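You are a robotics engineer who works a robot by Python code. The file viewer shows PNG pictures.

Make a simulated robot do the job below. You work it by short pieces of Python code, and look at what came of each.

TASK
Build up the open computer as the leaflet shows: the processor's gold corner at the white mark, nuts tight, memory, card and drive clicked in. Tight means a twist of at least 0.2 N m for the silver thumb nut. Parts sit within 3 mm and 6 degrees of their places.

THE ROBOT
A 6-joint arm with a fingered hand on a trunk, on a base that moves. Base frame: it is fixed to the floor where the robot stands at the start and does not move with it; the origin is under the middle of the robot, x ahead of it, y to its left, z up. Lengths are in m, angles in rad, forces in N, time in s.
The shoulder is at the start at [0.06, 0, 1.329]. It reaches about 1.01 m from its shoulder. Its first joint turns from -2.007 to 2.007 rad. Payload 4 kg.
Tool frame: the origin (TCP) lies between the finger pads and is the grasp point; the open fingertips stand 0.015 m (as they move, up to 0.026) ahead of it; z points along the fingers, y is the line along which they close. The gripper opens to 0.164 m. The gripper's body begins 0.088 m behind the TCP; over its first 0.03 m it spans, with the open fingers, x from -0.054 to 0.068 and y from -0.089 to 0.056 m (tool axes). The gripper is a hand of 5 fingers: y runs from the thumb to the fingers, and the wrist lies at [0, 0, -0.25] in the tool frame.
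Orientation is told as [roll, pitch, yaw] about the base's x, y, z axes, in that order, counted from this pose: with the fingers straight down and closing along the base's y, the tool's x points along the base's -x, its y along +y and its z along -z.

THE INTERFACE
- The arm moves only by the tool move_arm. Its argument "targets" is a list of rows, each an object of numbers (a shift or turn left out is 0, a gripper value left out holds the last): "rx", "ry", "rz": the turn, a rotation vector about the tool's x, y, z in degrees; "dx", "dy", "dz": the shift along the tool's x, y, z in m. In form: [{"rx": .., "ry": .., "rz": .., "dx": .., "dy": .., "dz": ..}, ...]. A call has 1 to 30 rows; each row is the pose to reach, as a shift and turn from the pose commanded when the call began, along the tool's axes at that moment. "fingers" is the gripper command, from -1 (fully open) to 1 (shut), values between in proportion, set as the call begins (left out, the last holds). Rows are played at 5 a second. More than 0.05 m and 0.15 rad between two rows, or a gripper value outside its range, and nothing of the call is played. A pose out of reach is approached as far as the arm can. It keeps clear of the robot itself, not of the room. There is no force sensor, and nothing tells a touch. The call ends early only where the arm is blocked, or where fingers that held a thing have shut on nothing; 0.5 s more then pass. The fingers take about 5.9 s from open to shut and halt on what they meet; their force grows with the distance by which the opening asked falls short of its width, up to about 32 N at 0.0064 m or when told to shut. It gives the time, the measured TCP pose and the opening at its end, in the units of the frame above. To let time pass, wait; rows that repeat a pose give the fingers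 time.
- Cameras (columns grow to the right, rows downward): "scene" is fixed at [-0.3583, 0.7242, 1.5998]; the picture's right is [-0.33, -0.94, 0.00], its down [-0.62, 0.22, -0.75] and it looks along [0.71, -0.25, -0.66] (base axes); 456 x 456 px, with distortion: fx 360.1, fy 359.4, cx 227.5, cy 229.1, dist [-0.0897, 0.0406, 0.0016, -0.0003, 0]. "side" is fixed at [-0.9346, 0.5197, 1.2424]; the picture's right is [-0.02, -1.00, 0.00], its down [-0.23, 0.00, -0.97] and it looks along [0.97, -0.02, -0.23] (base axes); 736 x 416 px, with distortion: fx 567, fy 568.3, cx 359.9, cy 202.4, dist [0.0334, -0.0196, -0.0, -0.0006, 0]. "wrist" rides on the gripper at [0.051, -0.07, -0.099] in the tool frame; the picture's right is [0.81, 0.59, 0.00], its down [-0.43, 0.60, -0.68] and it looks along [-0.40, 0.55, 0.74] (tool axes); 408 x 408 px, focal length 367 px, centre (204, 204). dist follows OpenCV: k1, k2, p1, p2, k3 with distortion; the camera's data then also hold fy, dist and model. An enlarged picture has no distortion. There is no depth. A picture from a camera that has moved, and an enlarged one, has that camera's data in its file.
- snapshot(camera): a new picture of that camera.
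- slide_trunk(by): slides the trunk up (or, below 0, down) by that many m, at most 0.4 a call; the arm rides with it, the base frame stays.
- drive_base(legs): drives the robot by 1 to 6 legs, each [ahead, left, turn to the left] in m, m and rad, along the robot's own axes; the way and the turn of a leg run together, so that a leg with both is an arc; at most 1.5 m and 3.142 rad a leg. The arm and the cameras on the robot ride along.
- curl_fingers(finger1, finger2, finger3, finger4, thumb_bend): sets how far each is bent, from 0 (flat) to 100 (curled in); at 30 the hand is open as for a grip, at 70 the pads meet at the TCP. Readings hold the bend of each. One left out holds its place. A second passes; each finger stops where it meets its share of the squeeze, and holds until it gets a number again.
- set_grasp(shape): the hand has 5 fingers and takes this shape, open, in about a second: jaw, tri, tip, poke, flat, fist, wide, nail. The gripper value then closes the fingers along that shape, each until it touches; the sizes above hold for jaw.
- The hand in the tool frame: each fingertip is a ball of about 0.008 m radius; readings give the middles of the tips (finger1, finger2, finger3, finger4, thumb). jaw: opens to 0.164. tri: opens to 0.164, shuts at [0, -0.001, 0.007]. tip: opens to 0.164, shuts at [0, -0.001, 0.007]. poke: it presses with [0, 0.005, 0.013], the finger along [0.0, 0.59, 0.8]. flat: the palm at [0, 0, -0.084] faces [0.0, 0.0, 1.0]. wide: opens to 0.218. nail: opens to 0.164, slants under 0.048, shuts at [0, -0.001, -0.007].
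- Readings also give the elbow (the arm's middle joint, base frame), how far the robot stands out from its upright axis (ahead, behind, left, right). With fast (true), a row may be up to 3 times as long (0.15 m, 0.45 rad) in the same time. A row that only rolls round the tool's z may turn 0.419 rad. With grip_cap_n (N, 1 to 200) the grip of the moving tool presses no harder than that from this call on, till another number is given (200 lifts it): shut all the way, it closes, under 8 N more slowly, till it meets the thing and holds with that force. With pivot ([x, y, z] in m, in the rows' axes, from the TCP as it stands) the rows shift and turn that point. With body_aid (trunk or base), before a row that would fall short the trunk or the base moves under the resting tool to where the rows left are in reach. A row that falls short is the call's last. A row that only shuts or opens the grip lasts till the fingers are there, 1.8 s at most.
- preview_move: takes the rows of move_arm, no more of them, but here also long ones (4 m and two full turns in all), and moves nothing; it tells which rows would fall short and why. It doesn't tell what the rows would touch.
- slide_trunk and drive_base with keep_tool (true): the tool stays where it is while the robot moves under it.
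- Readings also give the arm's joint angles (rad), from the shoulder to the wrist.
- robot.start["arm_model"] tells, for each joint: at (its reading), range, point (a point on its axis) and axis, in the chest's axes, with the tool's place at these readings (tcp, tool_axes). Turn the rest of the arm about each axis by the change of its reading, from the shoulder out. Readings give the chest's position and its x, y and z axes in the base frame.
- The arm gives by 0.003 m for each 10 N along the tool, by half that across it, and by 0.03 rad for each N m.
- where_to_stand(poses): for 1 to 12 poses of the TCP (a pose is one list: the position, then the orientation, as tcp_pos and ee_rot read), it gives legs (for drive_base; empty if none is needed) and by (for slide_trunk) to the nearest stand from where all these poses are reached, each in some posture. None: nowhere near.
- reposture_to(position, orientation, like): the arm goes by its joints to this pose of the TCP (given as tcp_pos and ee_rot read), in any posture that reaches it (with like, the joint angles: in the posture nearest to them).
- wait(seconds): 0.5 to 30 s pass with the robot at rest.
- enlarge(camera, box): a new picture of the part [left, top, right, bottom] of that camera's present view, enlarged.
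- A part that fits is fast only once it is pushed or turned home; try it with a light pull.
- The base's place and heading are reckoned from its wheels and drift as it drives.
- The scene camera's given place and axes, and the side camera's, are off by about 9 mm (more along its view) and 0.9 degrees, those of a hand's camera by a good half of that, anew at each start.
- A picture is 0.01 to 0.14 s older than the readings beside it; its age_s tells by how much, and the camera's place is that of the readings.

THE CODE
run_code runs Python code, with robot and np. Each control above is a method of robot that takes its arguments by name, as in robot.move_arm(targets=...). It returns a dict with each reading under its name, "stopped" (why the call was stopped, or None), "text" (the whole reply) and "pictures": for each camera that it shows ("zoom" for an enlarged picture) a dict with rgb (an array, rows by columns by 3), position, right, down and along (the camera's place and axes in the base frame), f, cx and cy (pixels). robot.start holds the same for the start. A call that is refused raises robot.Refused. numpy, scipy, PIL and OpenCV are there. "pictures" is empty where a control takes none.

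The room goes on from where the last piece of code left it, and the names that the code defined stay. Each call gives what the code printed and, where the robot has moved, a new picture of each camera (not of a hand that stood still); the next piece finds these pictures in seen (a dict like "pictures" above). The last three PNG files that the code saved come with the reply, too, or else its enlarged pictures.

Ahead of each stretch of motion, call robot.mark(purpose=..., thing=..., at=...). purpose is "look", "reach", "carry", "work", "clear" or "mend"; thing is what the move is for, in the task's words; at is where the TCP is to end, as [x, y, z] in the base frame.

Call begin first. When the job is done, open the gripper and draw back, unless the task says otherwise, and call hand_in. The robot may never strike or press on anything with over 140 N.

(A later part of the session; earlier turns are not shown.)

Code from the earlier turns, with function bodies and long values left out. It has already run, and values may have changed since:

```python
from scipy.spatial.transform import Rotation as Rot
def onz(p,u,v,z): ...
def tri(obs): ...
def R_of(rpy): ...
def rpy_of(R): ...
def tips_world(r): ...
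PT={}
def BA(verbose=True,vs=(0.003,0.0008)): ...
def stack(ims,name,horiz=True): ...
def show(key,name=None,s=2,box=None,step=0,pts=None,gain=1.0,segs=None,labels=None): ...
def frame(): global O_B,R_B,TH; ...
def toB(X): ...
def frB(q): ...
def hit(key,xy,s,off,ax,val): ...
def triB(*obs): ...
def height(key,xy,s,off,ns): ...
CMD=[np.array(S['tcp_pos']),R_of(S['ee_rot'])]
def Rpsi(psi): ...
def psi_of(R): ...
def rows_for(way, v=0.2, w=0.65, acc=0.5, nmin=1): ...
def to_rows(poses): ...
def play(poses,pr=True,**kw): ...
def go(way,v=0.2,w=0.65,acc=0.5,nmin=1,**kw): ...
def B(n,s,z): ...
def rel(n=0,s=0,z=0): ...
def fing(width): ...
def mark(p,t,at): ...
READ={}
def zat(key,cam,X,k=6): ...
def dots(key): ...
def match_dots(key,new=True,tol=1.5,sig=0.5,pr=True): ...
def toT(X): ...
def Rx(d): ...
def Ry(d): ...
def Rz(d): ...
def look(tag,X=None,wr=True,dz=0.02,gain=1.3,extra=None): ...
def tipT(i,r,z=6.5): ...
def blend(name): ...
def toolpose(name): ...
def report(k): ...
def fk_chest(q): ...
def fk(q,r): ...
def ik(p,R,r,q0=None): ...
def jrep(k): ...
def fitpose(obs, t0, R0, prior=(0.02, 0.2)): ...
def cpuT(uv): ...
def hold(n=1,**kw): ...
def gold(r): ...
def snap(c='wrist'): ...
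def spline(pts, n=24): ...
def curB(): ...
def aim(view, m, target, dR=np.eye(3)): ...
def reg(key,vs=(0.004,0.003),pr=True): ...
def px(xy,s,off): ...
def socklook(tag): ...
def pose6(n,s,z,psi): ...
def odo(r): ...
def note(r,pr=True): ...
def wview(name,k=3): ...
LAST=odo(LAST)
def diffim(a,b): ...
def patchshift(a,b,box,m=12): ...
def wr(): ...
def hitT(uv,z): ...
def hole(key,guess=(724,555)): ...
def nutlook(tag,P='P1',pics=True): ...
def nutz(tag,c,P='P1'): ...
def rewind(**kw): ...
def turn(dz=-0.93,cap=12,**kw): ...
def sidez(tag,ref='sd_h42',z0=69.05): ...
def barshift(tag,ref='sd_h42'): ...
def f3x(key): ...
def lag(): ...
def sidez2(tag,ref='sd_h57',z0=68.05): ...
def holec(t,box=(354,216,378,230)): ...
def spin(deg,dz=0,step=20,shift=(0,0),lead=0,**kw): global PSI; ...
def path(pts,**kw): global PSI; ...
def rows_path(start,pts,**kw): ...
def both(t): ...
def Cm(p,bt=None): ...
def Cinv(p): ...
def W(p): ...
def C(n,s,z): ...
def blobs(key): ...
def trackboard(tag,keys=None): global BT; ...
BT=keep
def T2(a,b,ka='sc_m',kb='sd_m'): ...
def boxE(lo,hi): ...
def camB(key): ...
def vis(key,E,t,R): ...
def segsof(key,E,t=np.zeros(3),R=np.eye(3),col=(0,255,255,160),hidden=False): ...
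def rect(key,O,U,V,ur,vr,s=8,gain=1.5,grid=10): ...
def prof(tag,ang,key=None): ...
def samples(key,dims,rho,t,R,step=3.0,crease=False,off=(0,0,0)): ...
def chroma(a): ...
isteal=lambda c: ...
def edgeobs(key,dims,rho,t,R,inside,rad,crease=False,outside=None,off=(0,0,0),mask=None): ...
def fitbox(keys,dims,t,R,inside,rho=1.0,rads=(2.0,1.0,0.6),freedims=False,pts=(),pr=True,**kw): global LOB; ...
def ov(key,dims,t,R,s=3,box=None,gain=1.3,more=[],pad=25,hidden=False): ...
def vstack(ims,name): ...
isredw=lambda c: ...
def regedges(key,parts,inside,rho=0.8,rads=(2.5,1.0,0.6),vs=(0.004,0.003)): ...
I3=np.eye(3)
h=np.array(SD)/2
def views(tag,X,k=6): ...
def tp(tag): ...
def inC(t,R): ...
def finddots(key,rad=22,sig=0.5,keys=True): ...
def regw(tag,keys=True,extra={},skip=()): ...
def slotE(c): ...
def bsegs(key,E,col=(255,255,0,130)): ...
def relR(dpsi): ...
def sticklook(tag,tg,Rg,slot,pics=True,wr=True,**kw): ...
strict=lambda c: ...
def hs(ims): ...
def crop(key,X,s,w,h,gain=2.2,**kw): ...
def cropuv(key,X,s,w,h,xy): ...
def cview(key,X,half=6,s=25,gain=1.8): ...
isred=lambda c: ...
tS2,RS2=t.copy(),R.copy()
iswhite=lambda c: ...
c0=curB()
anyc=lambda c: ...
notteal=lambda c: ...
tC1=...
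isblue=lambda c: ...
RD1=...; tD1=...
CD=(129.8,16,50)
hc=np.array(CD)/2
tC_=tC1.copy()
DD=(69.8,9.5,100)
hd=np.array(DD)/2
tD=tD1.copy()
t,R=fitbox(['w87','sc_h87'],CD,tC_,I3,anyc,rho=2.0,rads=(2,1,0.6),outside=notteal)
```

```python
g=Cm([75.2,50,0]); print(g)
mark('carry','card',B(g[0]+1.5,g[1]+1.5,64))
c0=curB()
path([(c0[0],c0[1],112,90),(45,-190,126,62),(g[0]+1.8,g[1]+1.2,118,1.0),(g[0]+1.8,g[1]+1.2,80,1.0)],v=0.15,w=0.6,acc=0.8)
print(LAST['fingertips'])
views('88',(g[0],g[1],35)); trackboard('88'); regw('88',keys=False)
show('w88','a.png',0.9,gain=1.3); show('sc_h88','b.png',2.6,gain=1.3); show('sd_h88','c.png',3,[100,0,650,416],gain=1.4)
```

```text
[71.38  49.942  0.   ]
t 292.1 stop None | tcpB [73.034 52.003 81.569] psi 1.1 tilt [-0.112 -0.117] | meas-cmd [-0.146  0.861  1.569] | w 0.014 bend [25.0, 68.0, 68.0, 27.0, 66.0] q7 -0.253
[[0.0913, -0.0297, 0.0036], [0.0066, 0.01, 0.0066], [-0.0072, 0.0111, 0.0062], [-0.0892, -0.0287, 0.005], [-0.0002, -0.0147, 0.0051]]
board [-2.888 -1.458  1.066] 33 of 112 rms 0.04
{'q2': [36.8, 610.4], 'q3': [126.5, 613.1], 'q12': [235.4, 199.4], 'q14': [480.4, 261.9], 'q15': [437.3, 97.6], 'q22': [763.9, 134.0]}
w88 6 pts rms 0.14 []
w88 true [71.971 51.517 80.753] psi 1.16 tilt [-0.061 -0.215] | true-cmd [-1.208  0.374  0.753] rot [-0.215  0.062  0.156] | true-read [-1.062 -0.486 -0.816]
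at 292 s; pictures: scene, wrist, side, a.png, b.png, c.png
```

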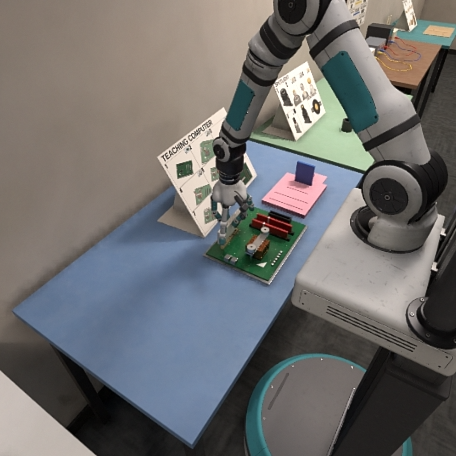

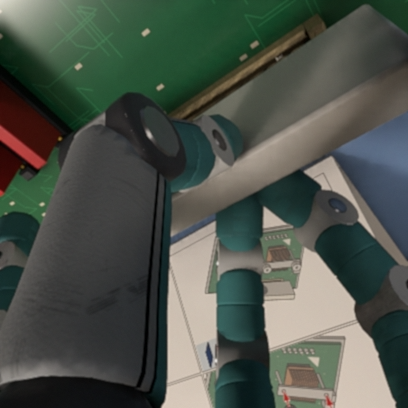

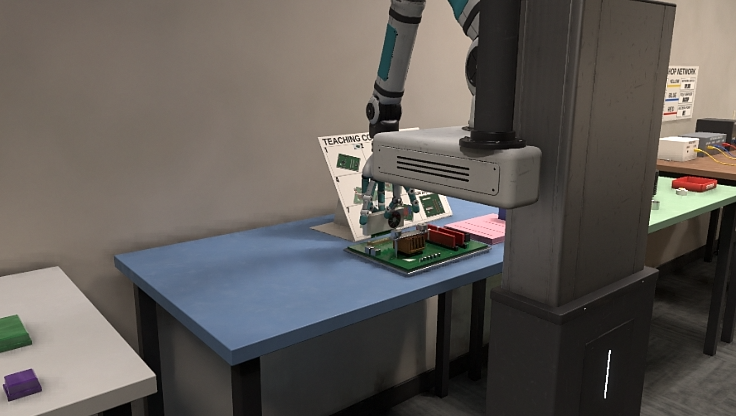

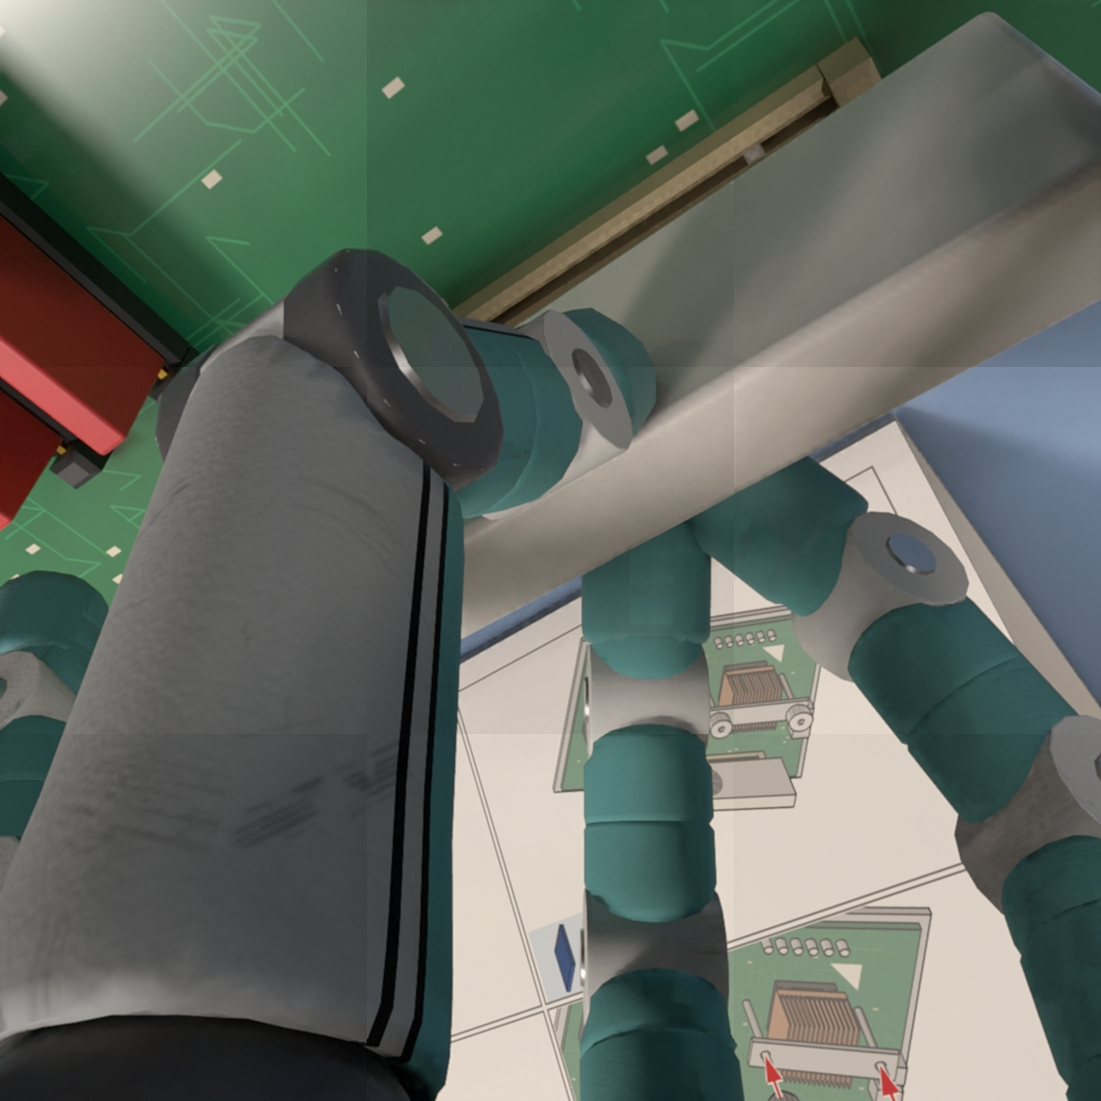

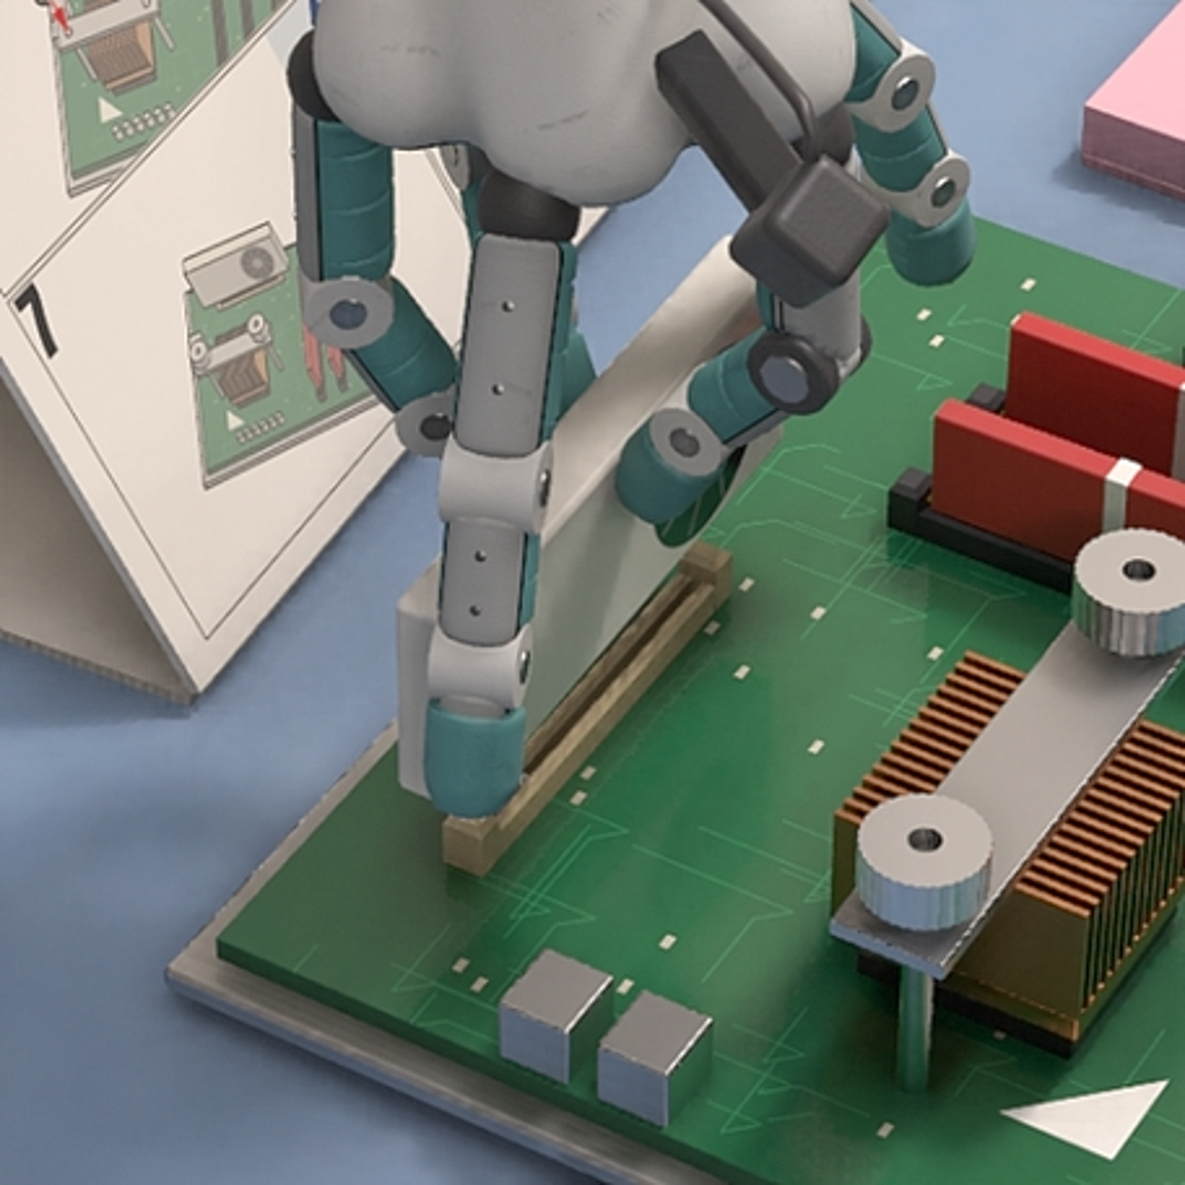

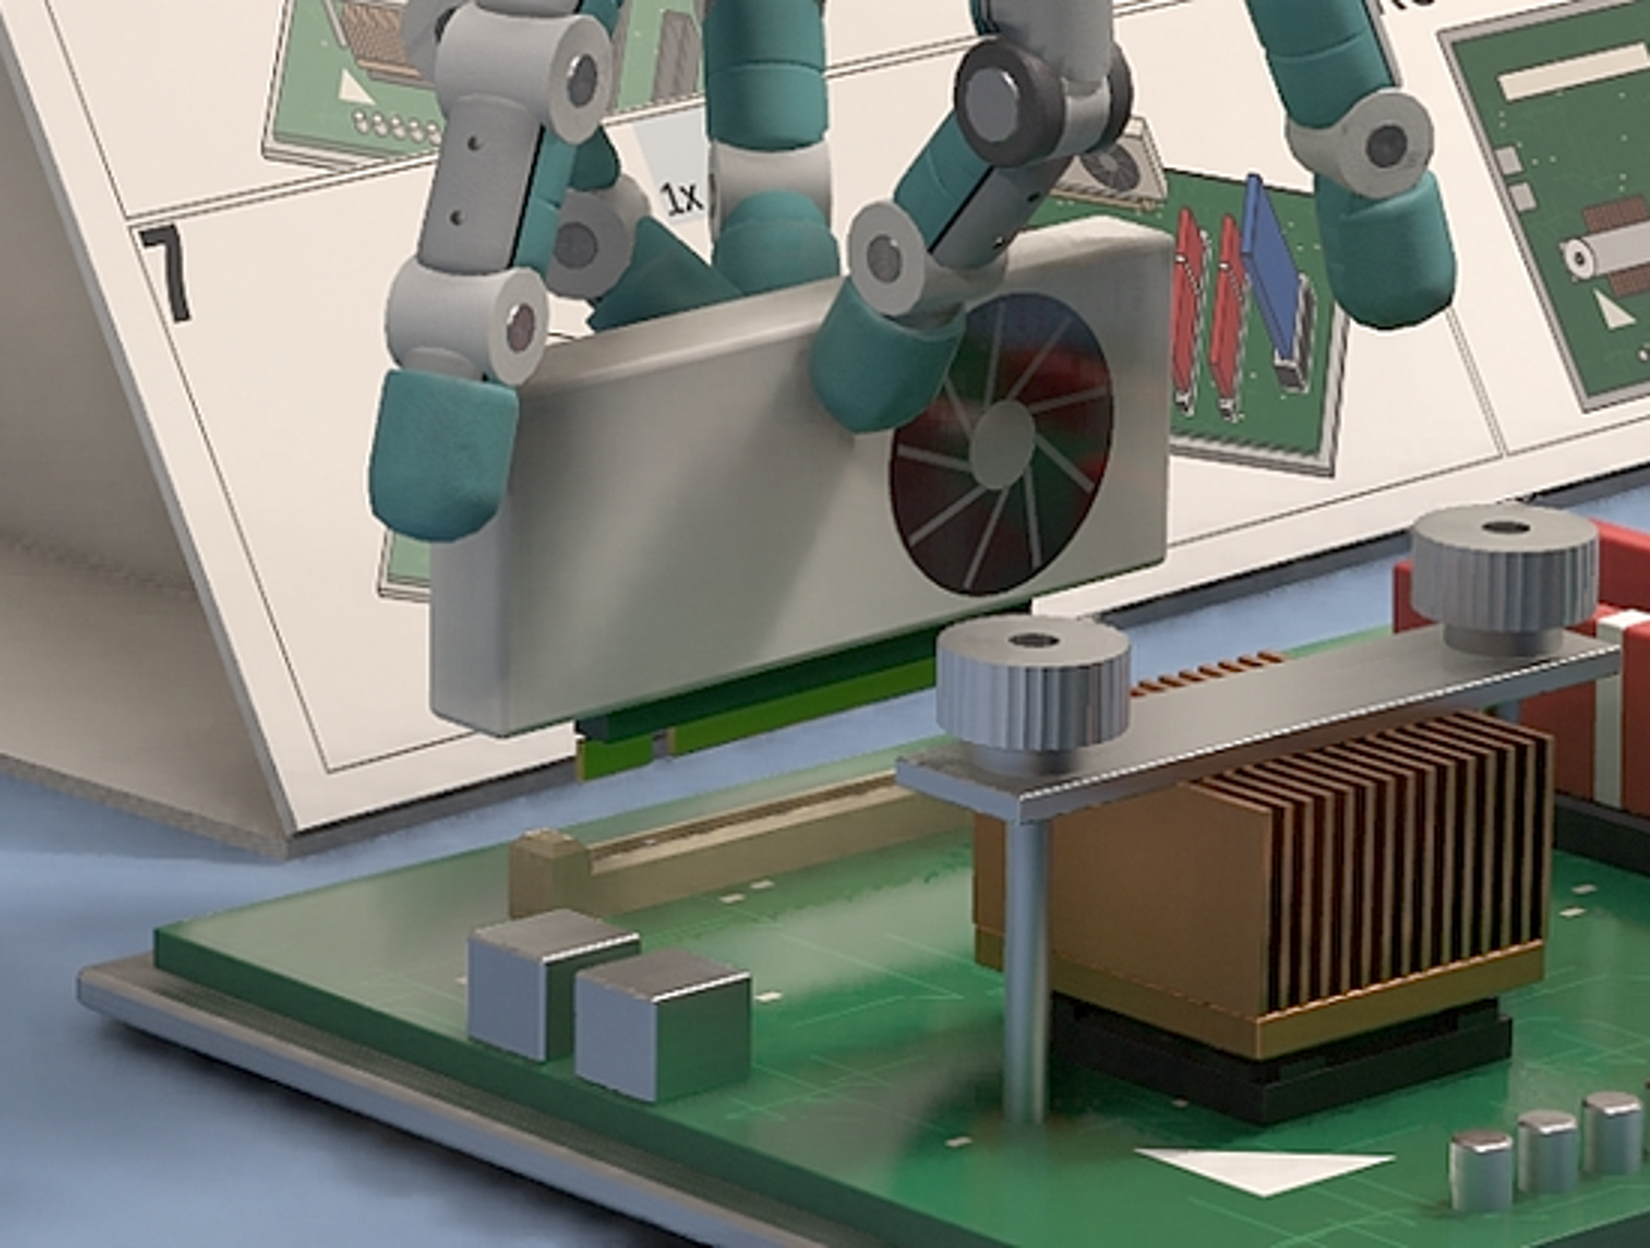

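```python
def capsules(tag):
    t,R=tp(tag); out=[]
    for i,tip in enumerate(np.array(READ['w'+tag][0]['fingertips'])*1000):
        a=np.radians([108,36,-36,-108,180][i]); e=np.array([np.sin(a),np.cos(a),0]); r=tip@e; z=np.array([0,0,1.])
        P=[46*e-91*z,(r+32.5)*e-39*z,(r+(11.5 if i==4 else 17))*e-(12.5 if i==4 else 8.5)*z,tip] if r<60 else [46*e-91*z,80*e-52*z,(r+2)*e+(tip[2]-22)*z,tip]
        out+=[t+R@(P[j]+(P[j+1]-P[j])*u) for j in range(3) for u in np.linspace(0,1,14)]
    return np.array(out)
def occl(tag,extra=None,rad=13):
    S_=capsules(tag)
    if extra is not None: S_=np.vstack([S_,extra])
    def m(k,X):
        c=CB[k]; d=X-c; L=np.linalg.norm(d); d=d/L; l=(S_-c)@d
        return bool(((np.linalg.norm(S_-c-l[:,None]*d,axis=1)<rad)&(l<L)).any())
    CB={k+tag:camB(k+tag) for k in ('w','sc_h','sd_h')}
    return m
NUTS=np.array([Cm([-29.9,s_,z]) for s_ in (18,106) for z in (52,59)]+[Cm([-29.9,s_,47]) for s_ in range(18,107,8)])
def cardfit(tag,t,R,rads=(2.5,1.2,0.6)):
    return fitbox([k+tag for k in ('w','sc_h','sd_h')],CD,t,R,lambda c:True,rho=2.0,rads=rads,outside=lambda c:True,mask=occl(tag,np.vstack([NUTS,camB('w'+tag)+[[0,0,14],[0,0,28]]])))
def cardC(t,R): return Cinv(t).round(2),np.degrees(Rot.from_matrix(Rz(-BT[2])@R@Rz(90)).as_rotvec()).round(2),[Cinv(t+R@[x,0,-37]).round(2) for x in (-42.3,42.3)]
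t,R=cardfit('88',tp('88')[0]+[-1.8,-1.5,-24.5],Rz(-89)); print(cardC(t,R))
CBL=boxE((-42.3,-.9,-37),(42.3,.9,-31))+boxE((-40.3,-3.5,-31),(40.3,3.5,-25))
CS=boxE((75.2+1.2,7,0),(75.2+4.3,93,6.8))+boxE((75.2-4.3,7,0),(75.2-1.2,93,6.8))+boxE((70.9,0,0),(79.5,7,10.5))+boxE((70.9,93,0),(79.5,100,10.5))
ov('w88',CD,t,R,1.7,[440,0,1224,720],more=bsegs('w88',CS),gain=1.6).save('a.png')
ov('sc_h88',CD,t,R,4.5,more=bsegs('sc_h88',CS),gain=1.4,pad=35).save('b.png')
ov('sd_h88',CD,t,R,5,[230,60,500,320],more=bsegs('sd_h88',CS)+segsof('sd_h88',CBL,t,R),gain=1.5).save('c.png')
```

```text
t [69.75 50.14 56.95] rot [  0.36  -1.94 -88.28] dims [129.8  16.   50. ] {'sc_h88': 58, 'sd_h88': 89} rms mm 0.19
(array([73.59, 50.24, 56.95]), array([-1.02, -1.46,  0.65]), [array([74.07, 91.87, 19.21]), array([75.  ,  7.29, 20.73])])
at 292 s; pictures: a.png, b.png, c.png
```

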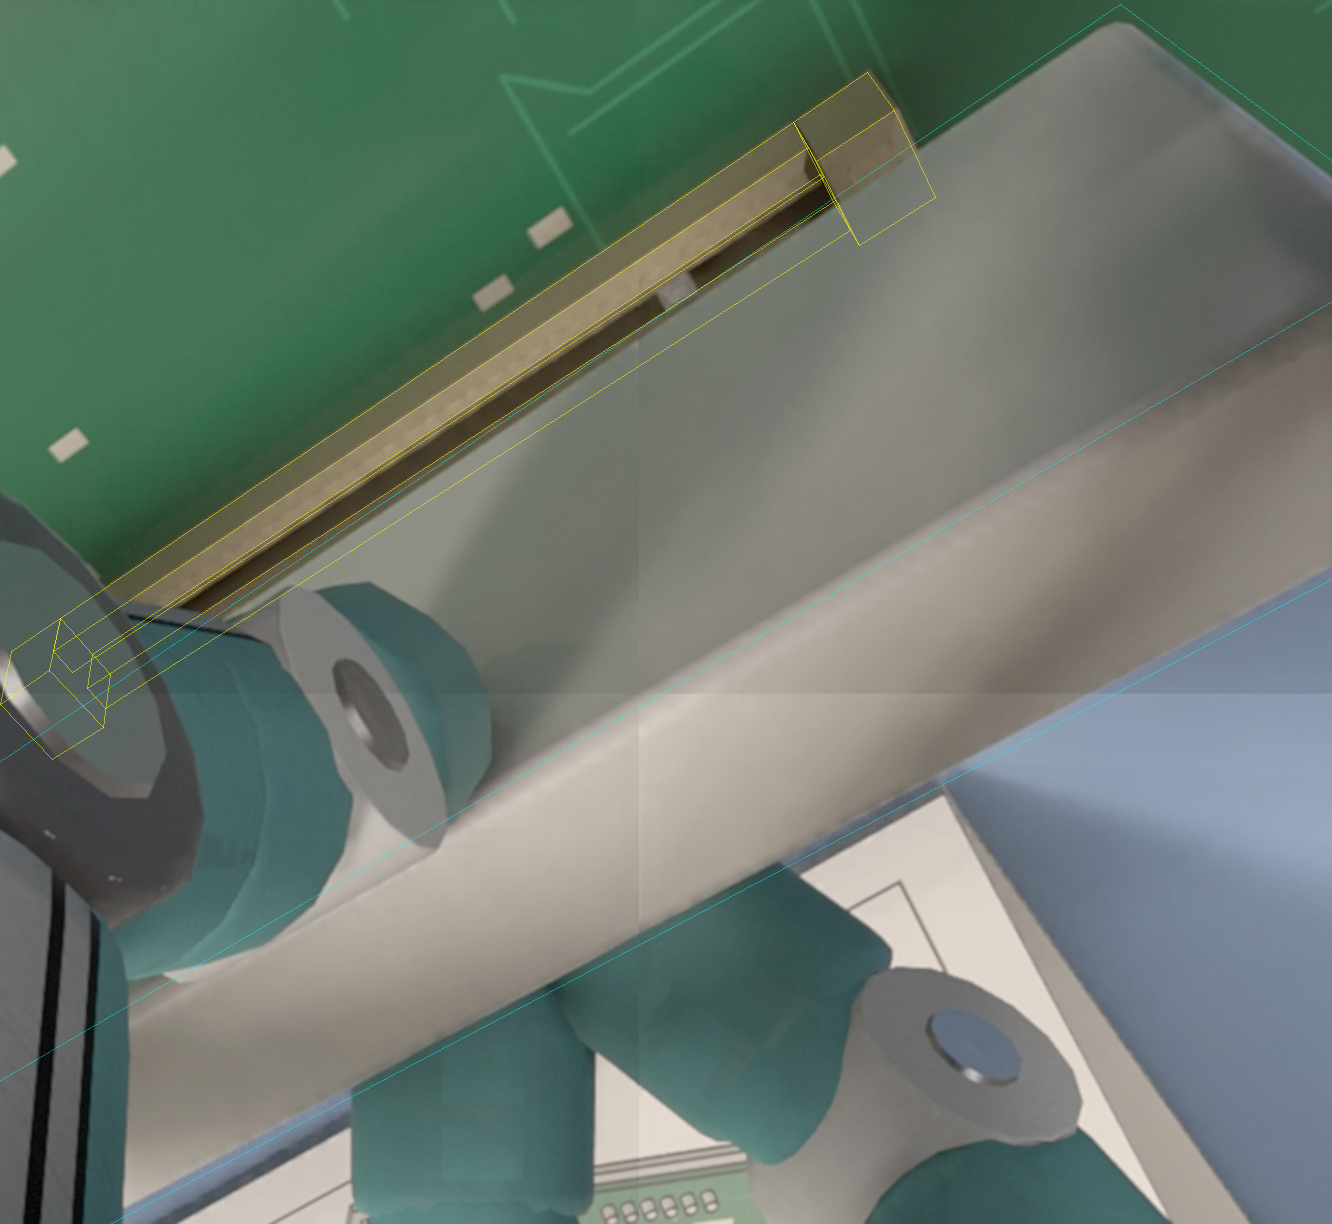

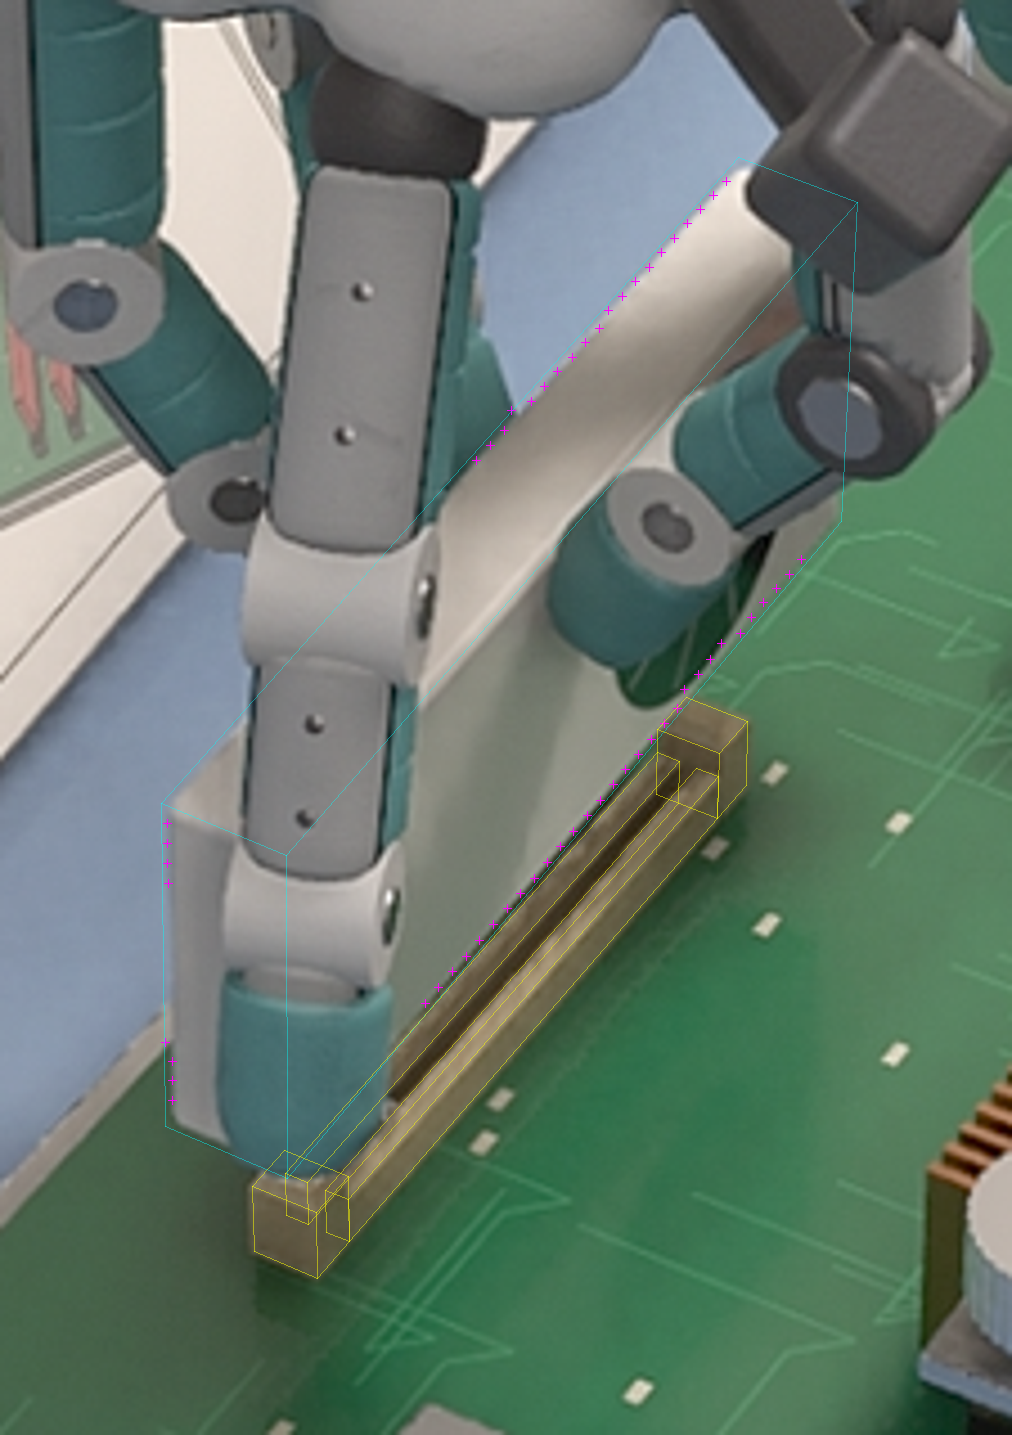

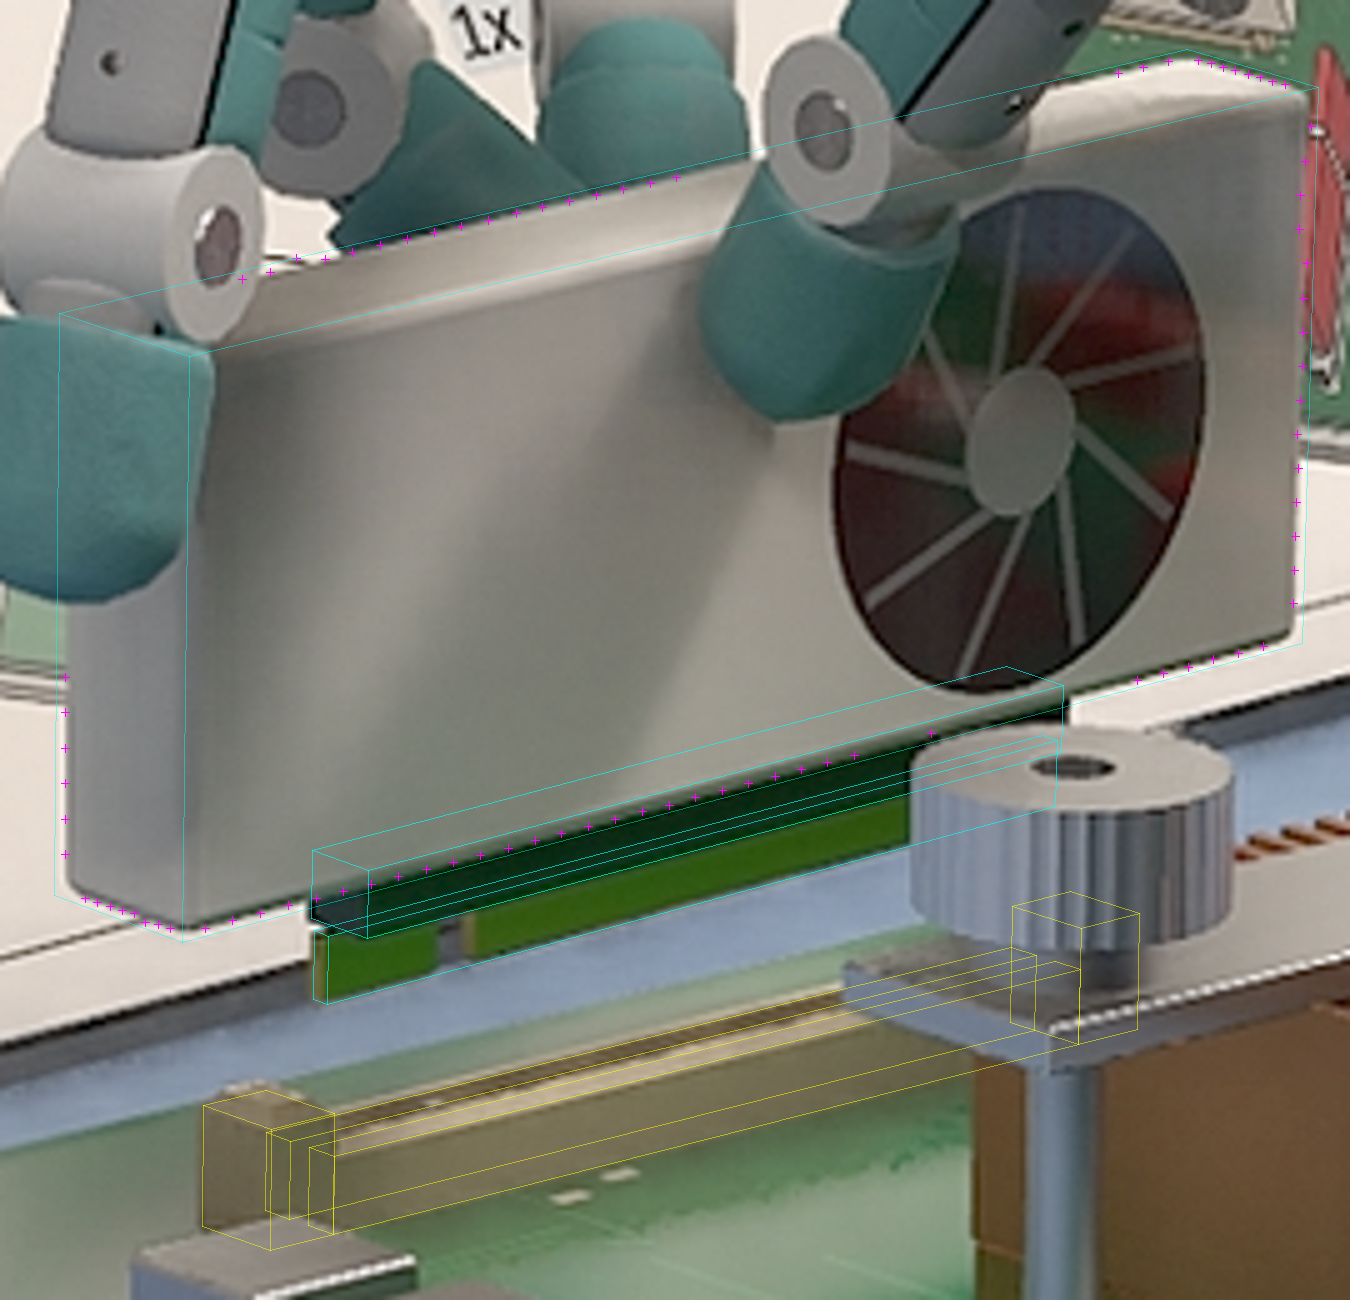

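```python
def cardfit(tag,t,R,rads=(2.5,1.2,0.6)):
    m1=occl(tag,np.vstack([NUTS,camB('w'+tag)+[[0,0,14],[0,0,28]]])); m2=occl(tag,rad=14)
    return fitbox([k+tag for k in ('w','sc_h','sd_h')],CD,t,R,lambda c:True,rho=2.0,rads=rads,outside=lambda c:True,mask=lambda k,X:(m2 if k[0]=='w' else m1)(k,X))
t,R=cardfit('88',t,R,rads=(1,0.6,0.4)); print(cardC(t,R))
t,R=cardfit('88',t,R,rads=(0.4,0.4)); print(cardC(t,R))
tt,RR=tp('88'); print('in hand',RR.T@(t-tt),np.degrees(Rot.from_matrix(RR.T@R@np.diag([-1,1,-1])).as_rotvec()))
hs([ov('w88',CD,t,R,1.2,[440,0,1224,720],gain=1.6),diffim('w87','w88').crop((440,0,1224,720)).resize((940,864))]).save('a.png')
```

```text
t [69.73 50.22 56.98] rot [  0.26  -1.82 -88.27] dims [129.8  16.   50. ] {'w88': 55, 'sc_h88': 60, 'sd_h88': 89} rms mm 0.17
(array([73.57, 50.32, 56.98]), array([-1.01, -1.32,  0.65]), [array([73.95, 91.96, 19.25]), array([74.9 ,  7.38, 20.75])])
t [69.73 50.22 56.98] rot [  0.26  -1.82 -88.27] dims [129.8  16.   50. ] {'w88': 55, 'sc_h88': 60, 'sd_h88': 89} rms mm 0.17
(array([73.57, 50.32, 56.98]), array([-1.01, -1.32,  0.65]), [array([73.95, 91.96, 19.25]), array([74.9 ,  7.38, 20.75])])
in hand [-1.165 -2.238 23.778] [-1.383 -0.797 -0.56 ]
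at 292 s; pictures: a.png
```

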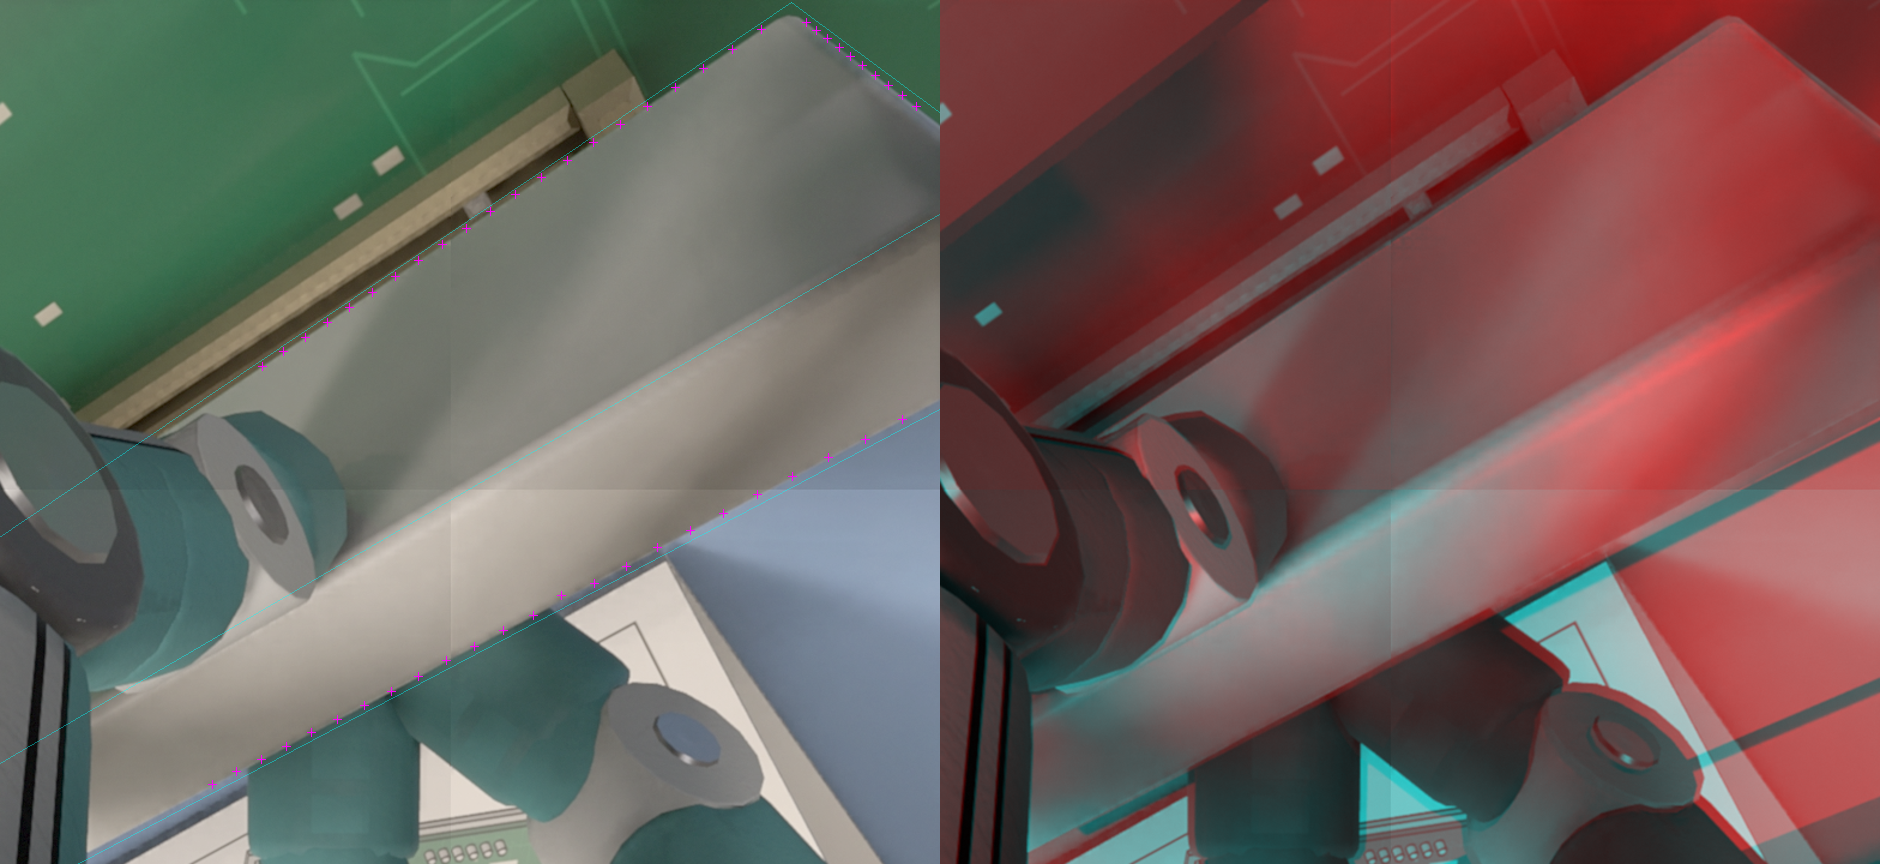

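```python
def bring(tag,t,R,td,Rd):
    tt,RR=tp(tag); dR=Rd@R.T; new=td+dR@(tt-t)
    return rel(*(new-tt)),R_B@dR@R_B.T@CMD[1]
Rd=Rz(BT[2]-90)
way=[bring('88',t,R,Cm([75.25,50,z]),Rd) for z in (52,42)]; print([toB(p)*1000 for p,_ in way])
go(way,v=0.012,w=0.08,acc=0.3); PSI=psi_of(CMD[1])
def cardlook(tag,z,pics=True):
    views(tag,(g[0],g[1],35)); regw(tag,keys=False)
    t,R=cardfit(tag,Cm([75.2,50,z]),Rd,rads=(2.5,1.2,0.6,0.4)); print(cardC(t,R))
    if pics:
        hs([ov('w'+tag,CD,t,R,1.1,[440,0,1224,720],gain=1.6),ov('sc_h'+tag,CD,t,R,2.6,gain=1.4,pad=35)]).save('a.png')
        ov('sd_h'+tag,CD,t,R,5,[230,100,500,320],gain=1.5).save('b.png')
    return t,R
t,R=cardlook('89',45)
```

```text
[array([75.433, 50.421, 74.978]), array([75.433, 50.421, 64.978])]
t 294.0 stop None | tcpB [76.375 51.374 67.569] psi 0.2 tilt [-1.492  0.97 ] | meas-cmd [0.942 0.954 2.591] | w 0.0141 bend [25.0, 68.0, 68.0, 27.0, 66.0] q7 -0.272
{'q12': [202.8, 234.5], 'q14': [463.0, 295.0], 'q15': [411.9, 123.9], 'q22': [758.1, 156.2]}
w89 4 pts rms 0.68 []
w89 true [75.431 50.99  67.861] psi 0.18 tilt [-1.478  0.93 ] | true-cmd [-0.002  0.569  2.883] rot [-0.067  0.151 -0.18 ] | true-read [-0.944 -0.384  0.292]
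t [72.3  49.99 44.44] rot [ -0.96   0.6  -89.46] dims [129.8  16.   50. ] {'w89': 56, 'sc_h89': 56, 'sd_h89': 83} rms mm 0.15
(array([76.13, 50.04, 44.44]), array([-0.22,  1.  , -0.53]), [array([75.88, 92.2 ,  7.28]), array([75.1,  7.6,  7.6])])
at 294 s; pictures: scene, wrist, side, a.png, b.png
```

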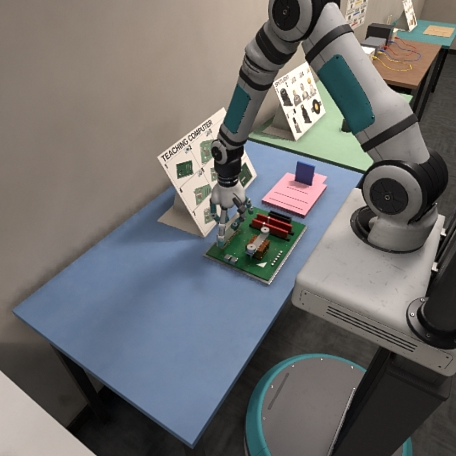

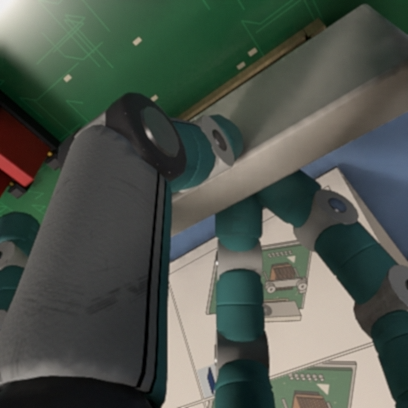

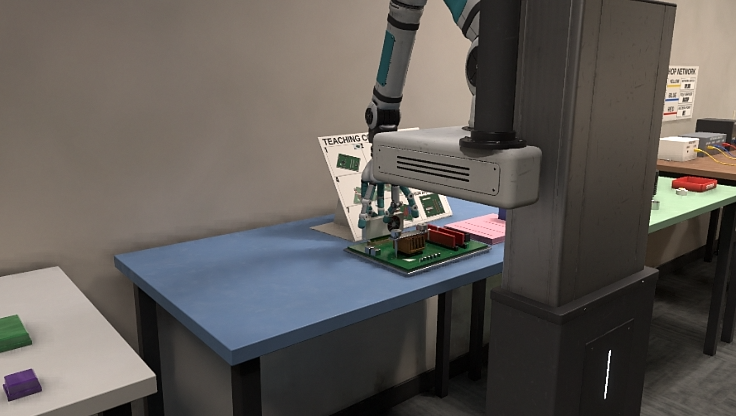

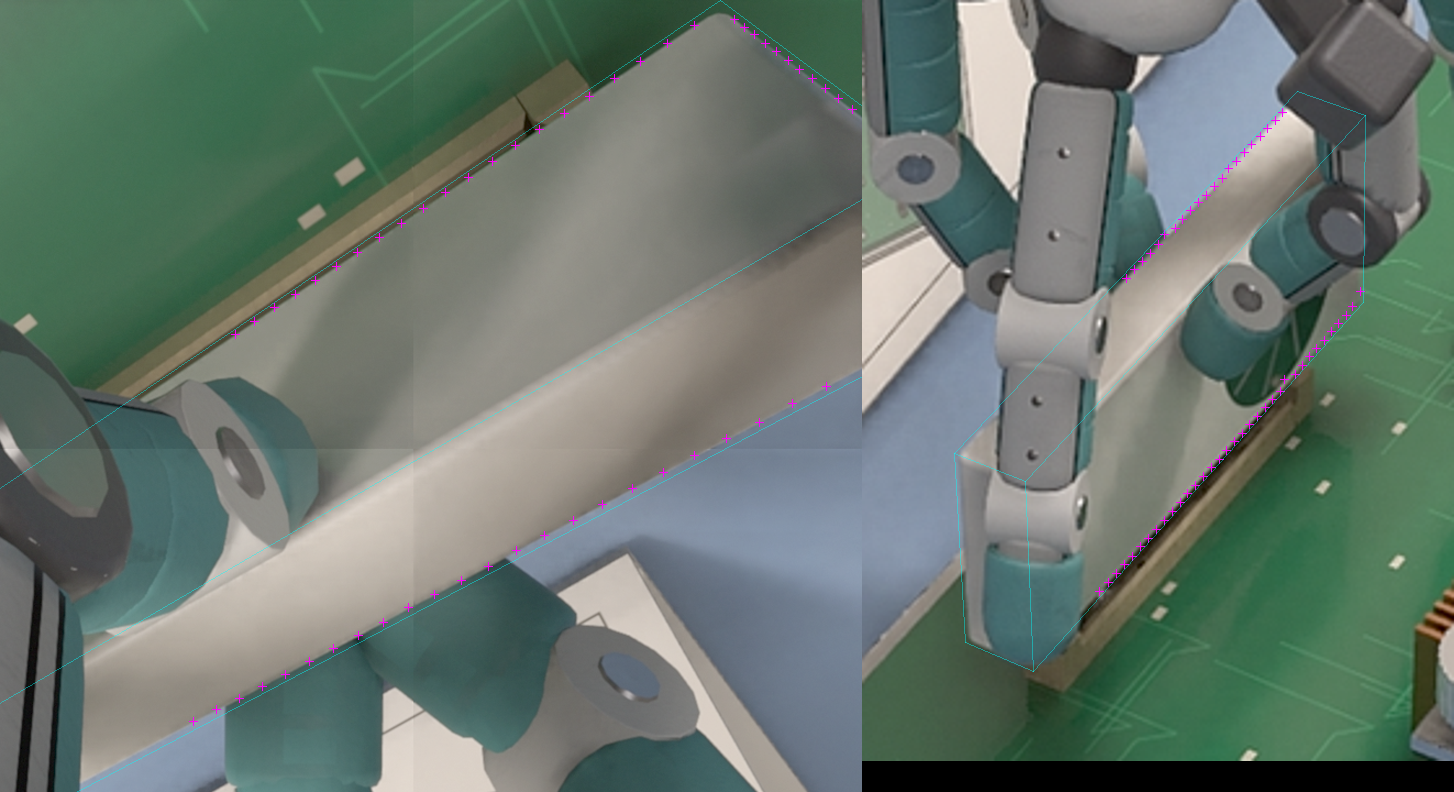

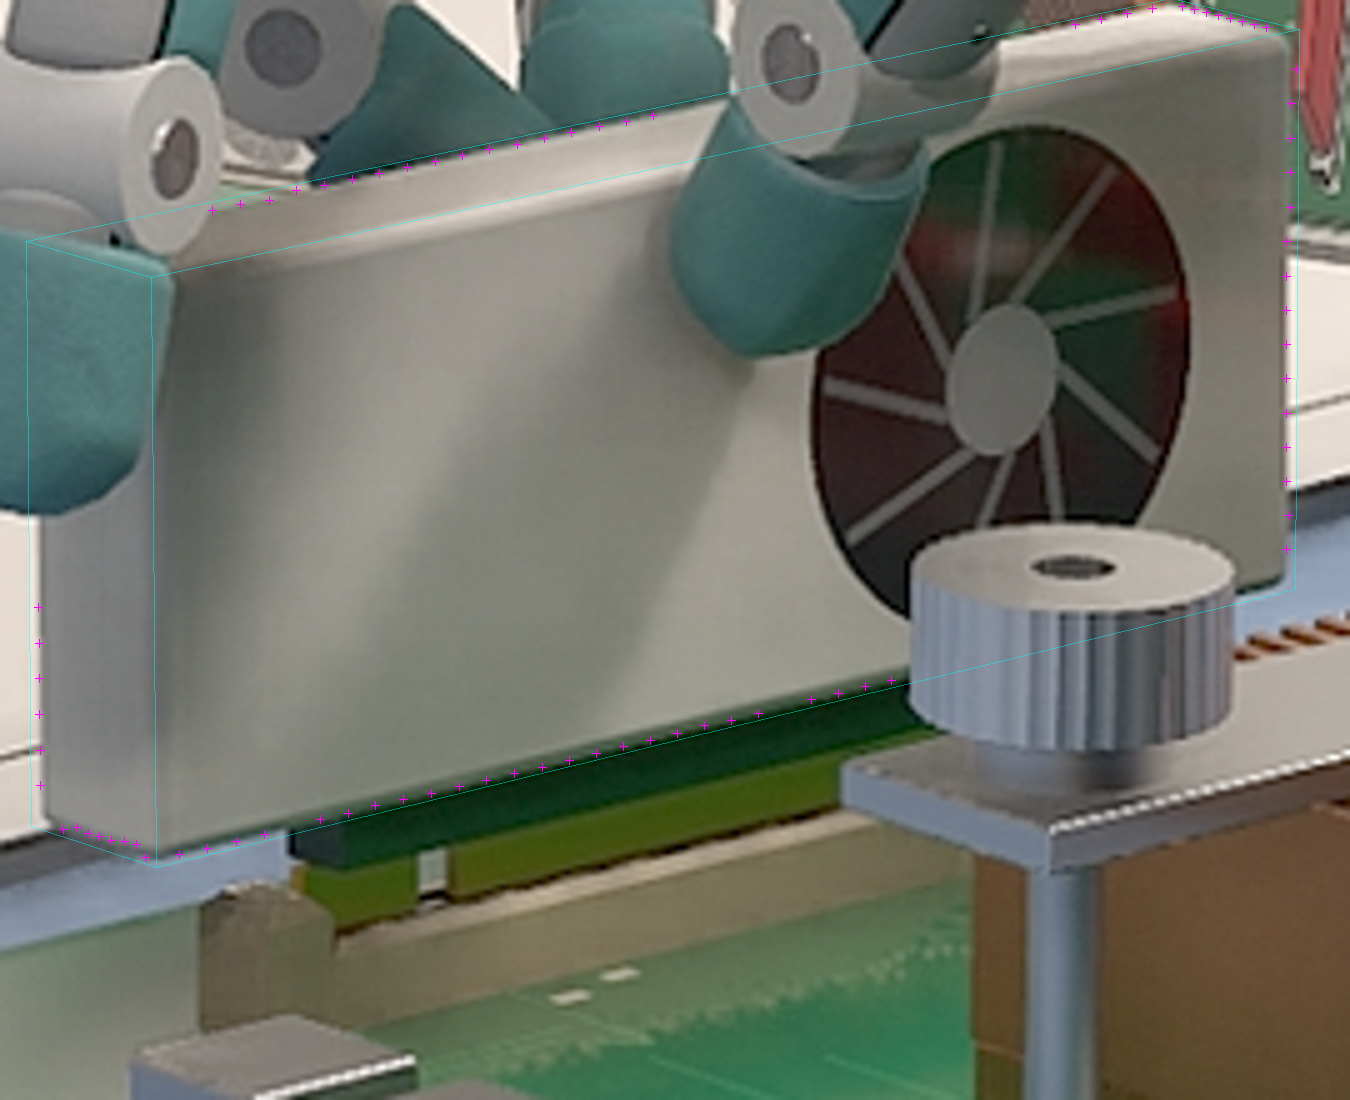

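```python
mark('work','card',W(Cm([78,51,62])))
Rn=relR(0.4)
go([(rel(-1.1,0,-0.5),Rn),(rel(-1.1,0,-11),None)],v=0.009,w=0.02,acc=0.2,fingers=1,grip_cap_n=32); PSI=psi_of(CMD[1])
print(LAST['fingertips'])
t,R=cardlook('90',40.5)
```

```text
t 296.0 stop None | tcpB [74.703 51.048 62.069] psi 0.8 tilt [-1.389  1.012] | meas-cmd [0.371 0.628 8.091] | w 0.0154 bend [25.0, 68.0, 68.0, 27.0, 66.0] q7 -0.281
[[0.0913, -0.0297, 0.0036], [0.0068, 0.0107, 0.0064], [-0.007, 0.0101, 0.0051], [-0.0892, -0.0287, 0.005], [-0.0002, -0.0147, 0.0051]]
{'q12': [192.2, 248.3], 'q15': [408.9, 136.8], 'q22': [765.9, 172.6]}
w90 3 pts rms 0.12 []
w90 true [75.093 50.77  61.214] psi 0.67 tilt [-1.406  0.916] | true-cmd [0.76  0.35  7.236] rot [-0.069  0.071 -0.084] | true-read [ 0.39  -0.278 -0.855]
t [72.03 49.86 38.92] rot [ -0.7    0.71 -89.21] dims [129.8  16.   50. ] {'w90': 55, 'sc_h90': 54, 'sd_h90': 77} rms mm 0.18
(array([75.86, 49.92, 38.92]), array([ 0.02,  0.9 , -0.27]), [array([75.48, 92.23,  1.93]), array([75.08,  7.63,  1.91])])
at 296 s; pictures: scene, wrist, side, a.png, b.png
```

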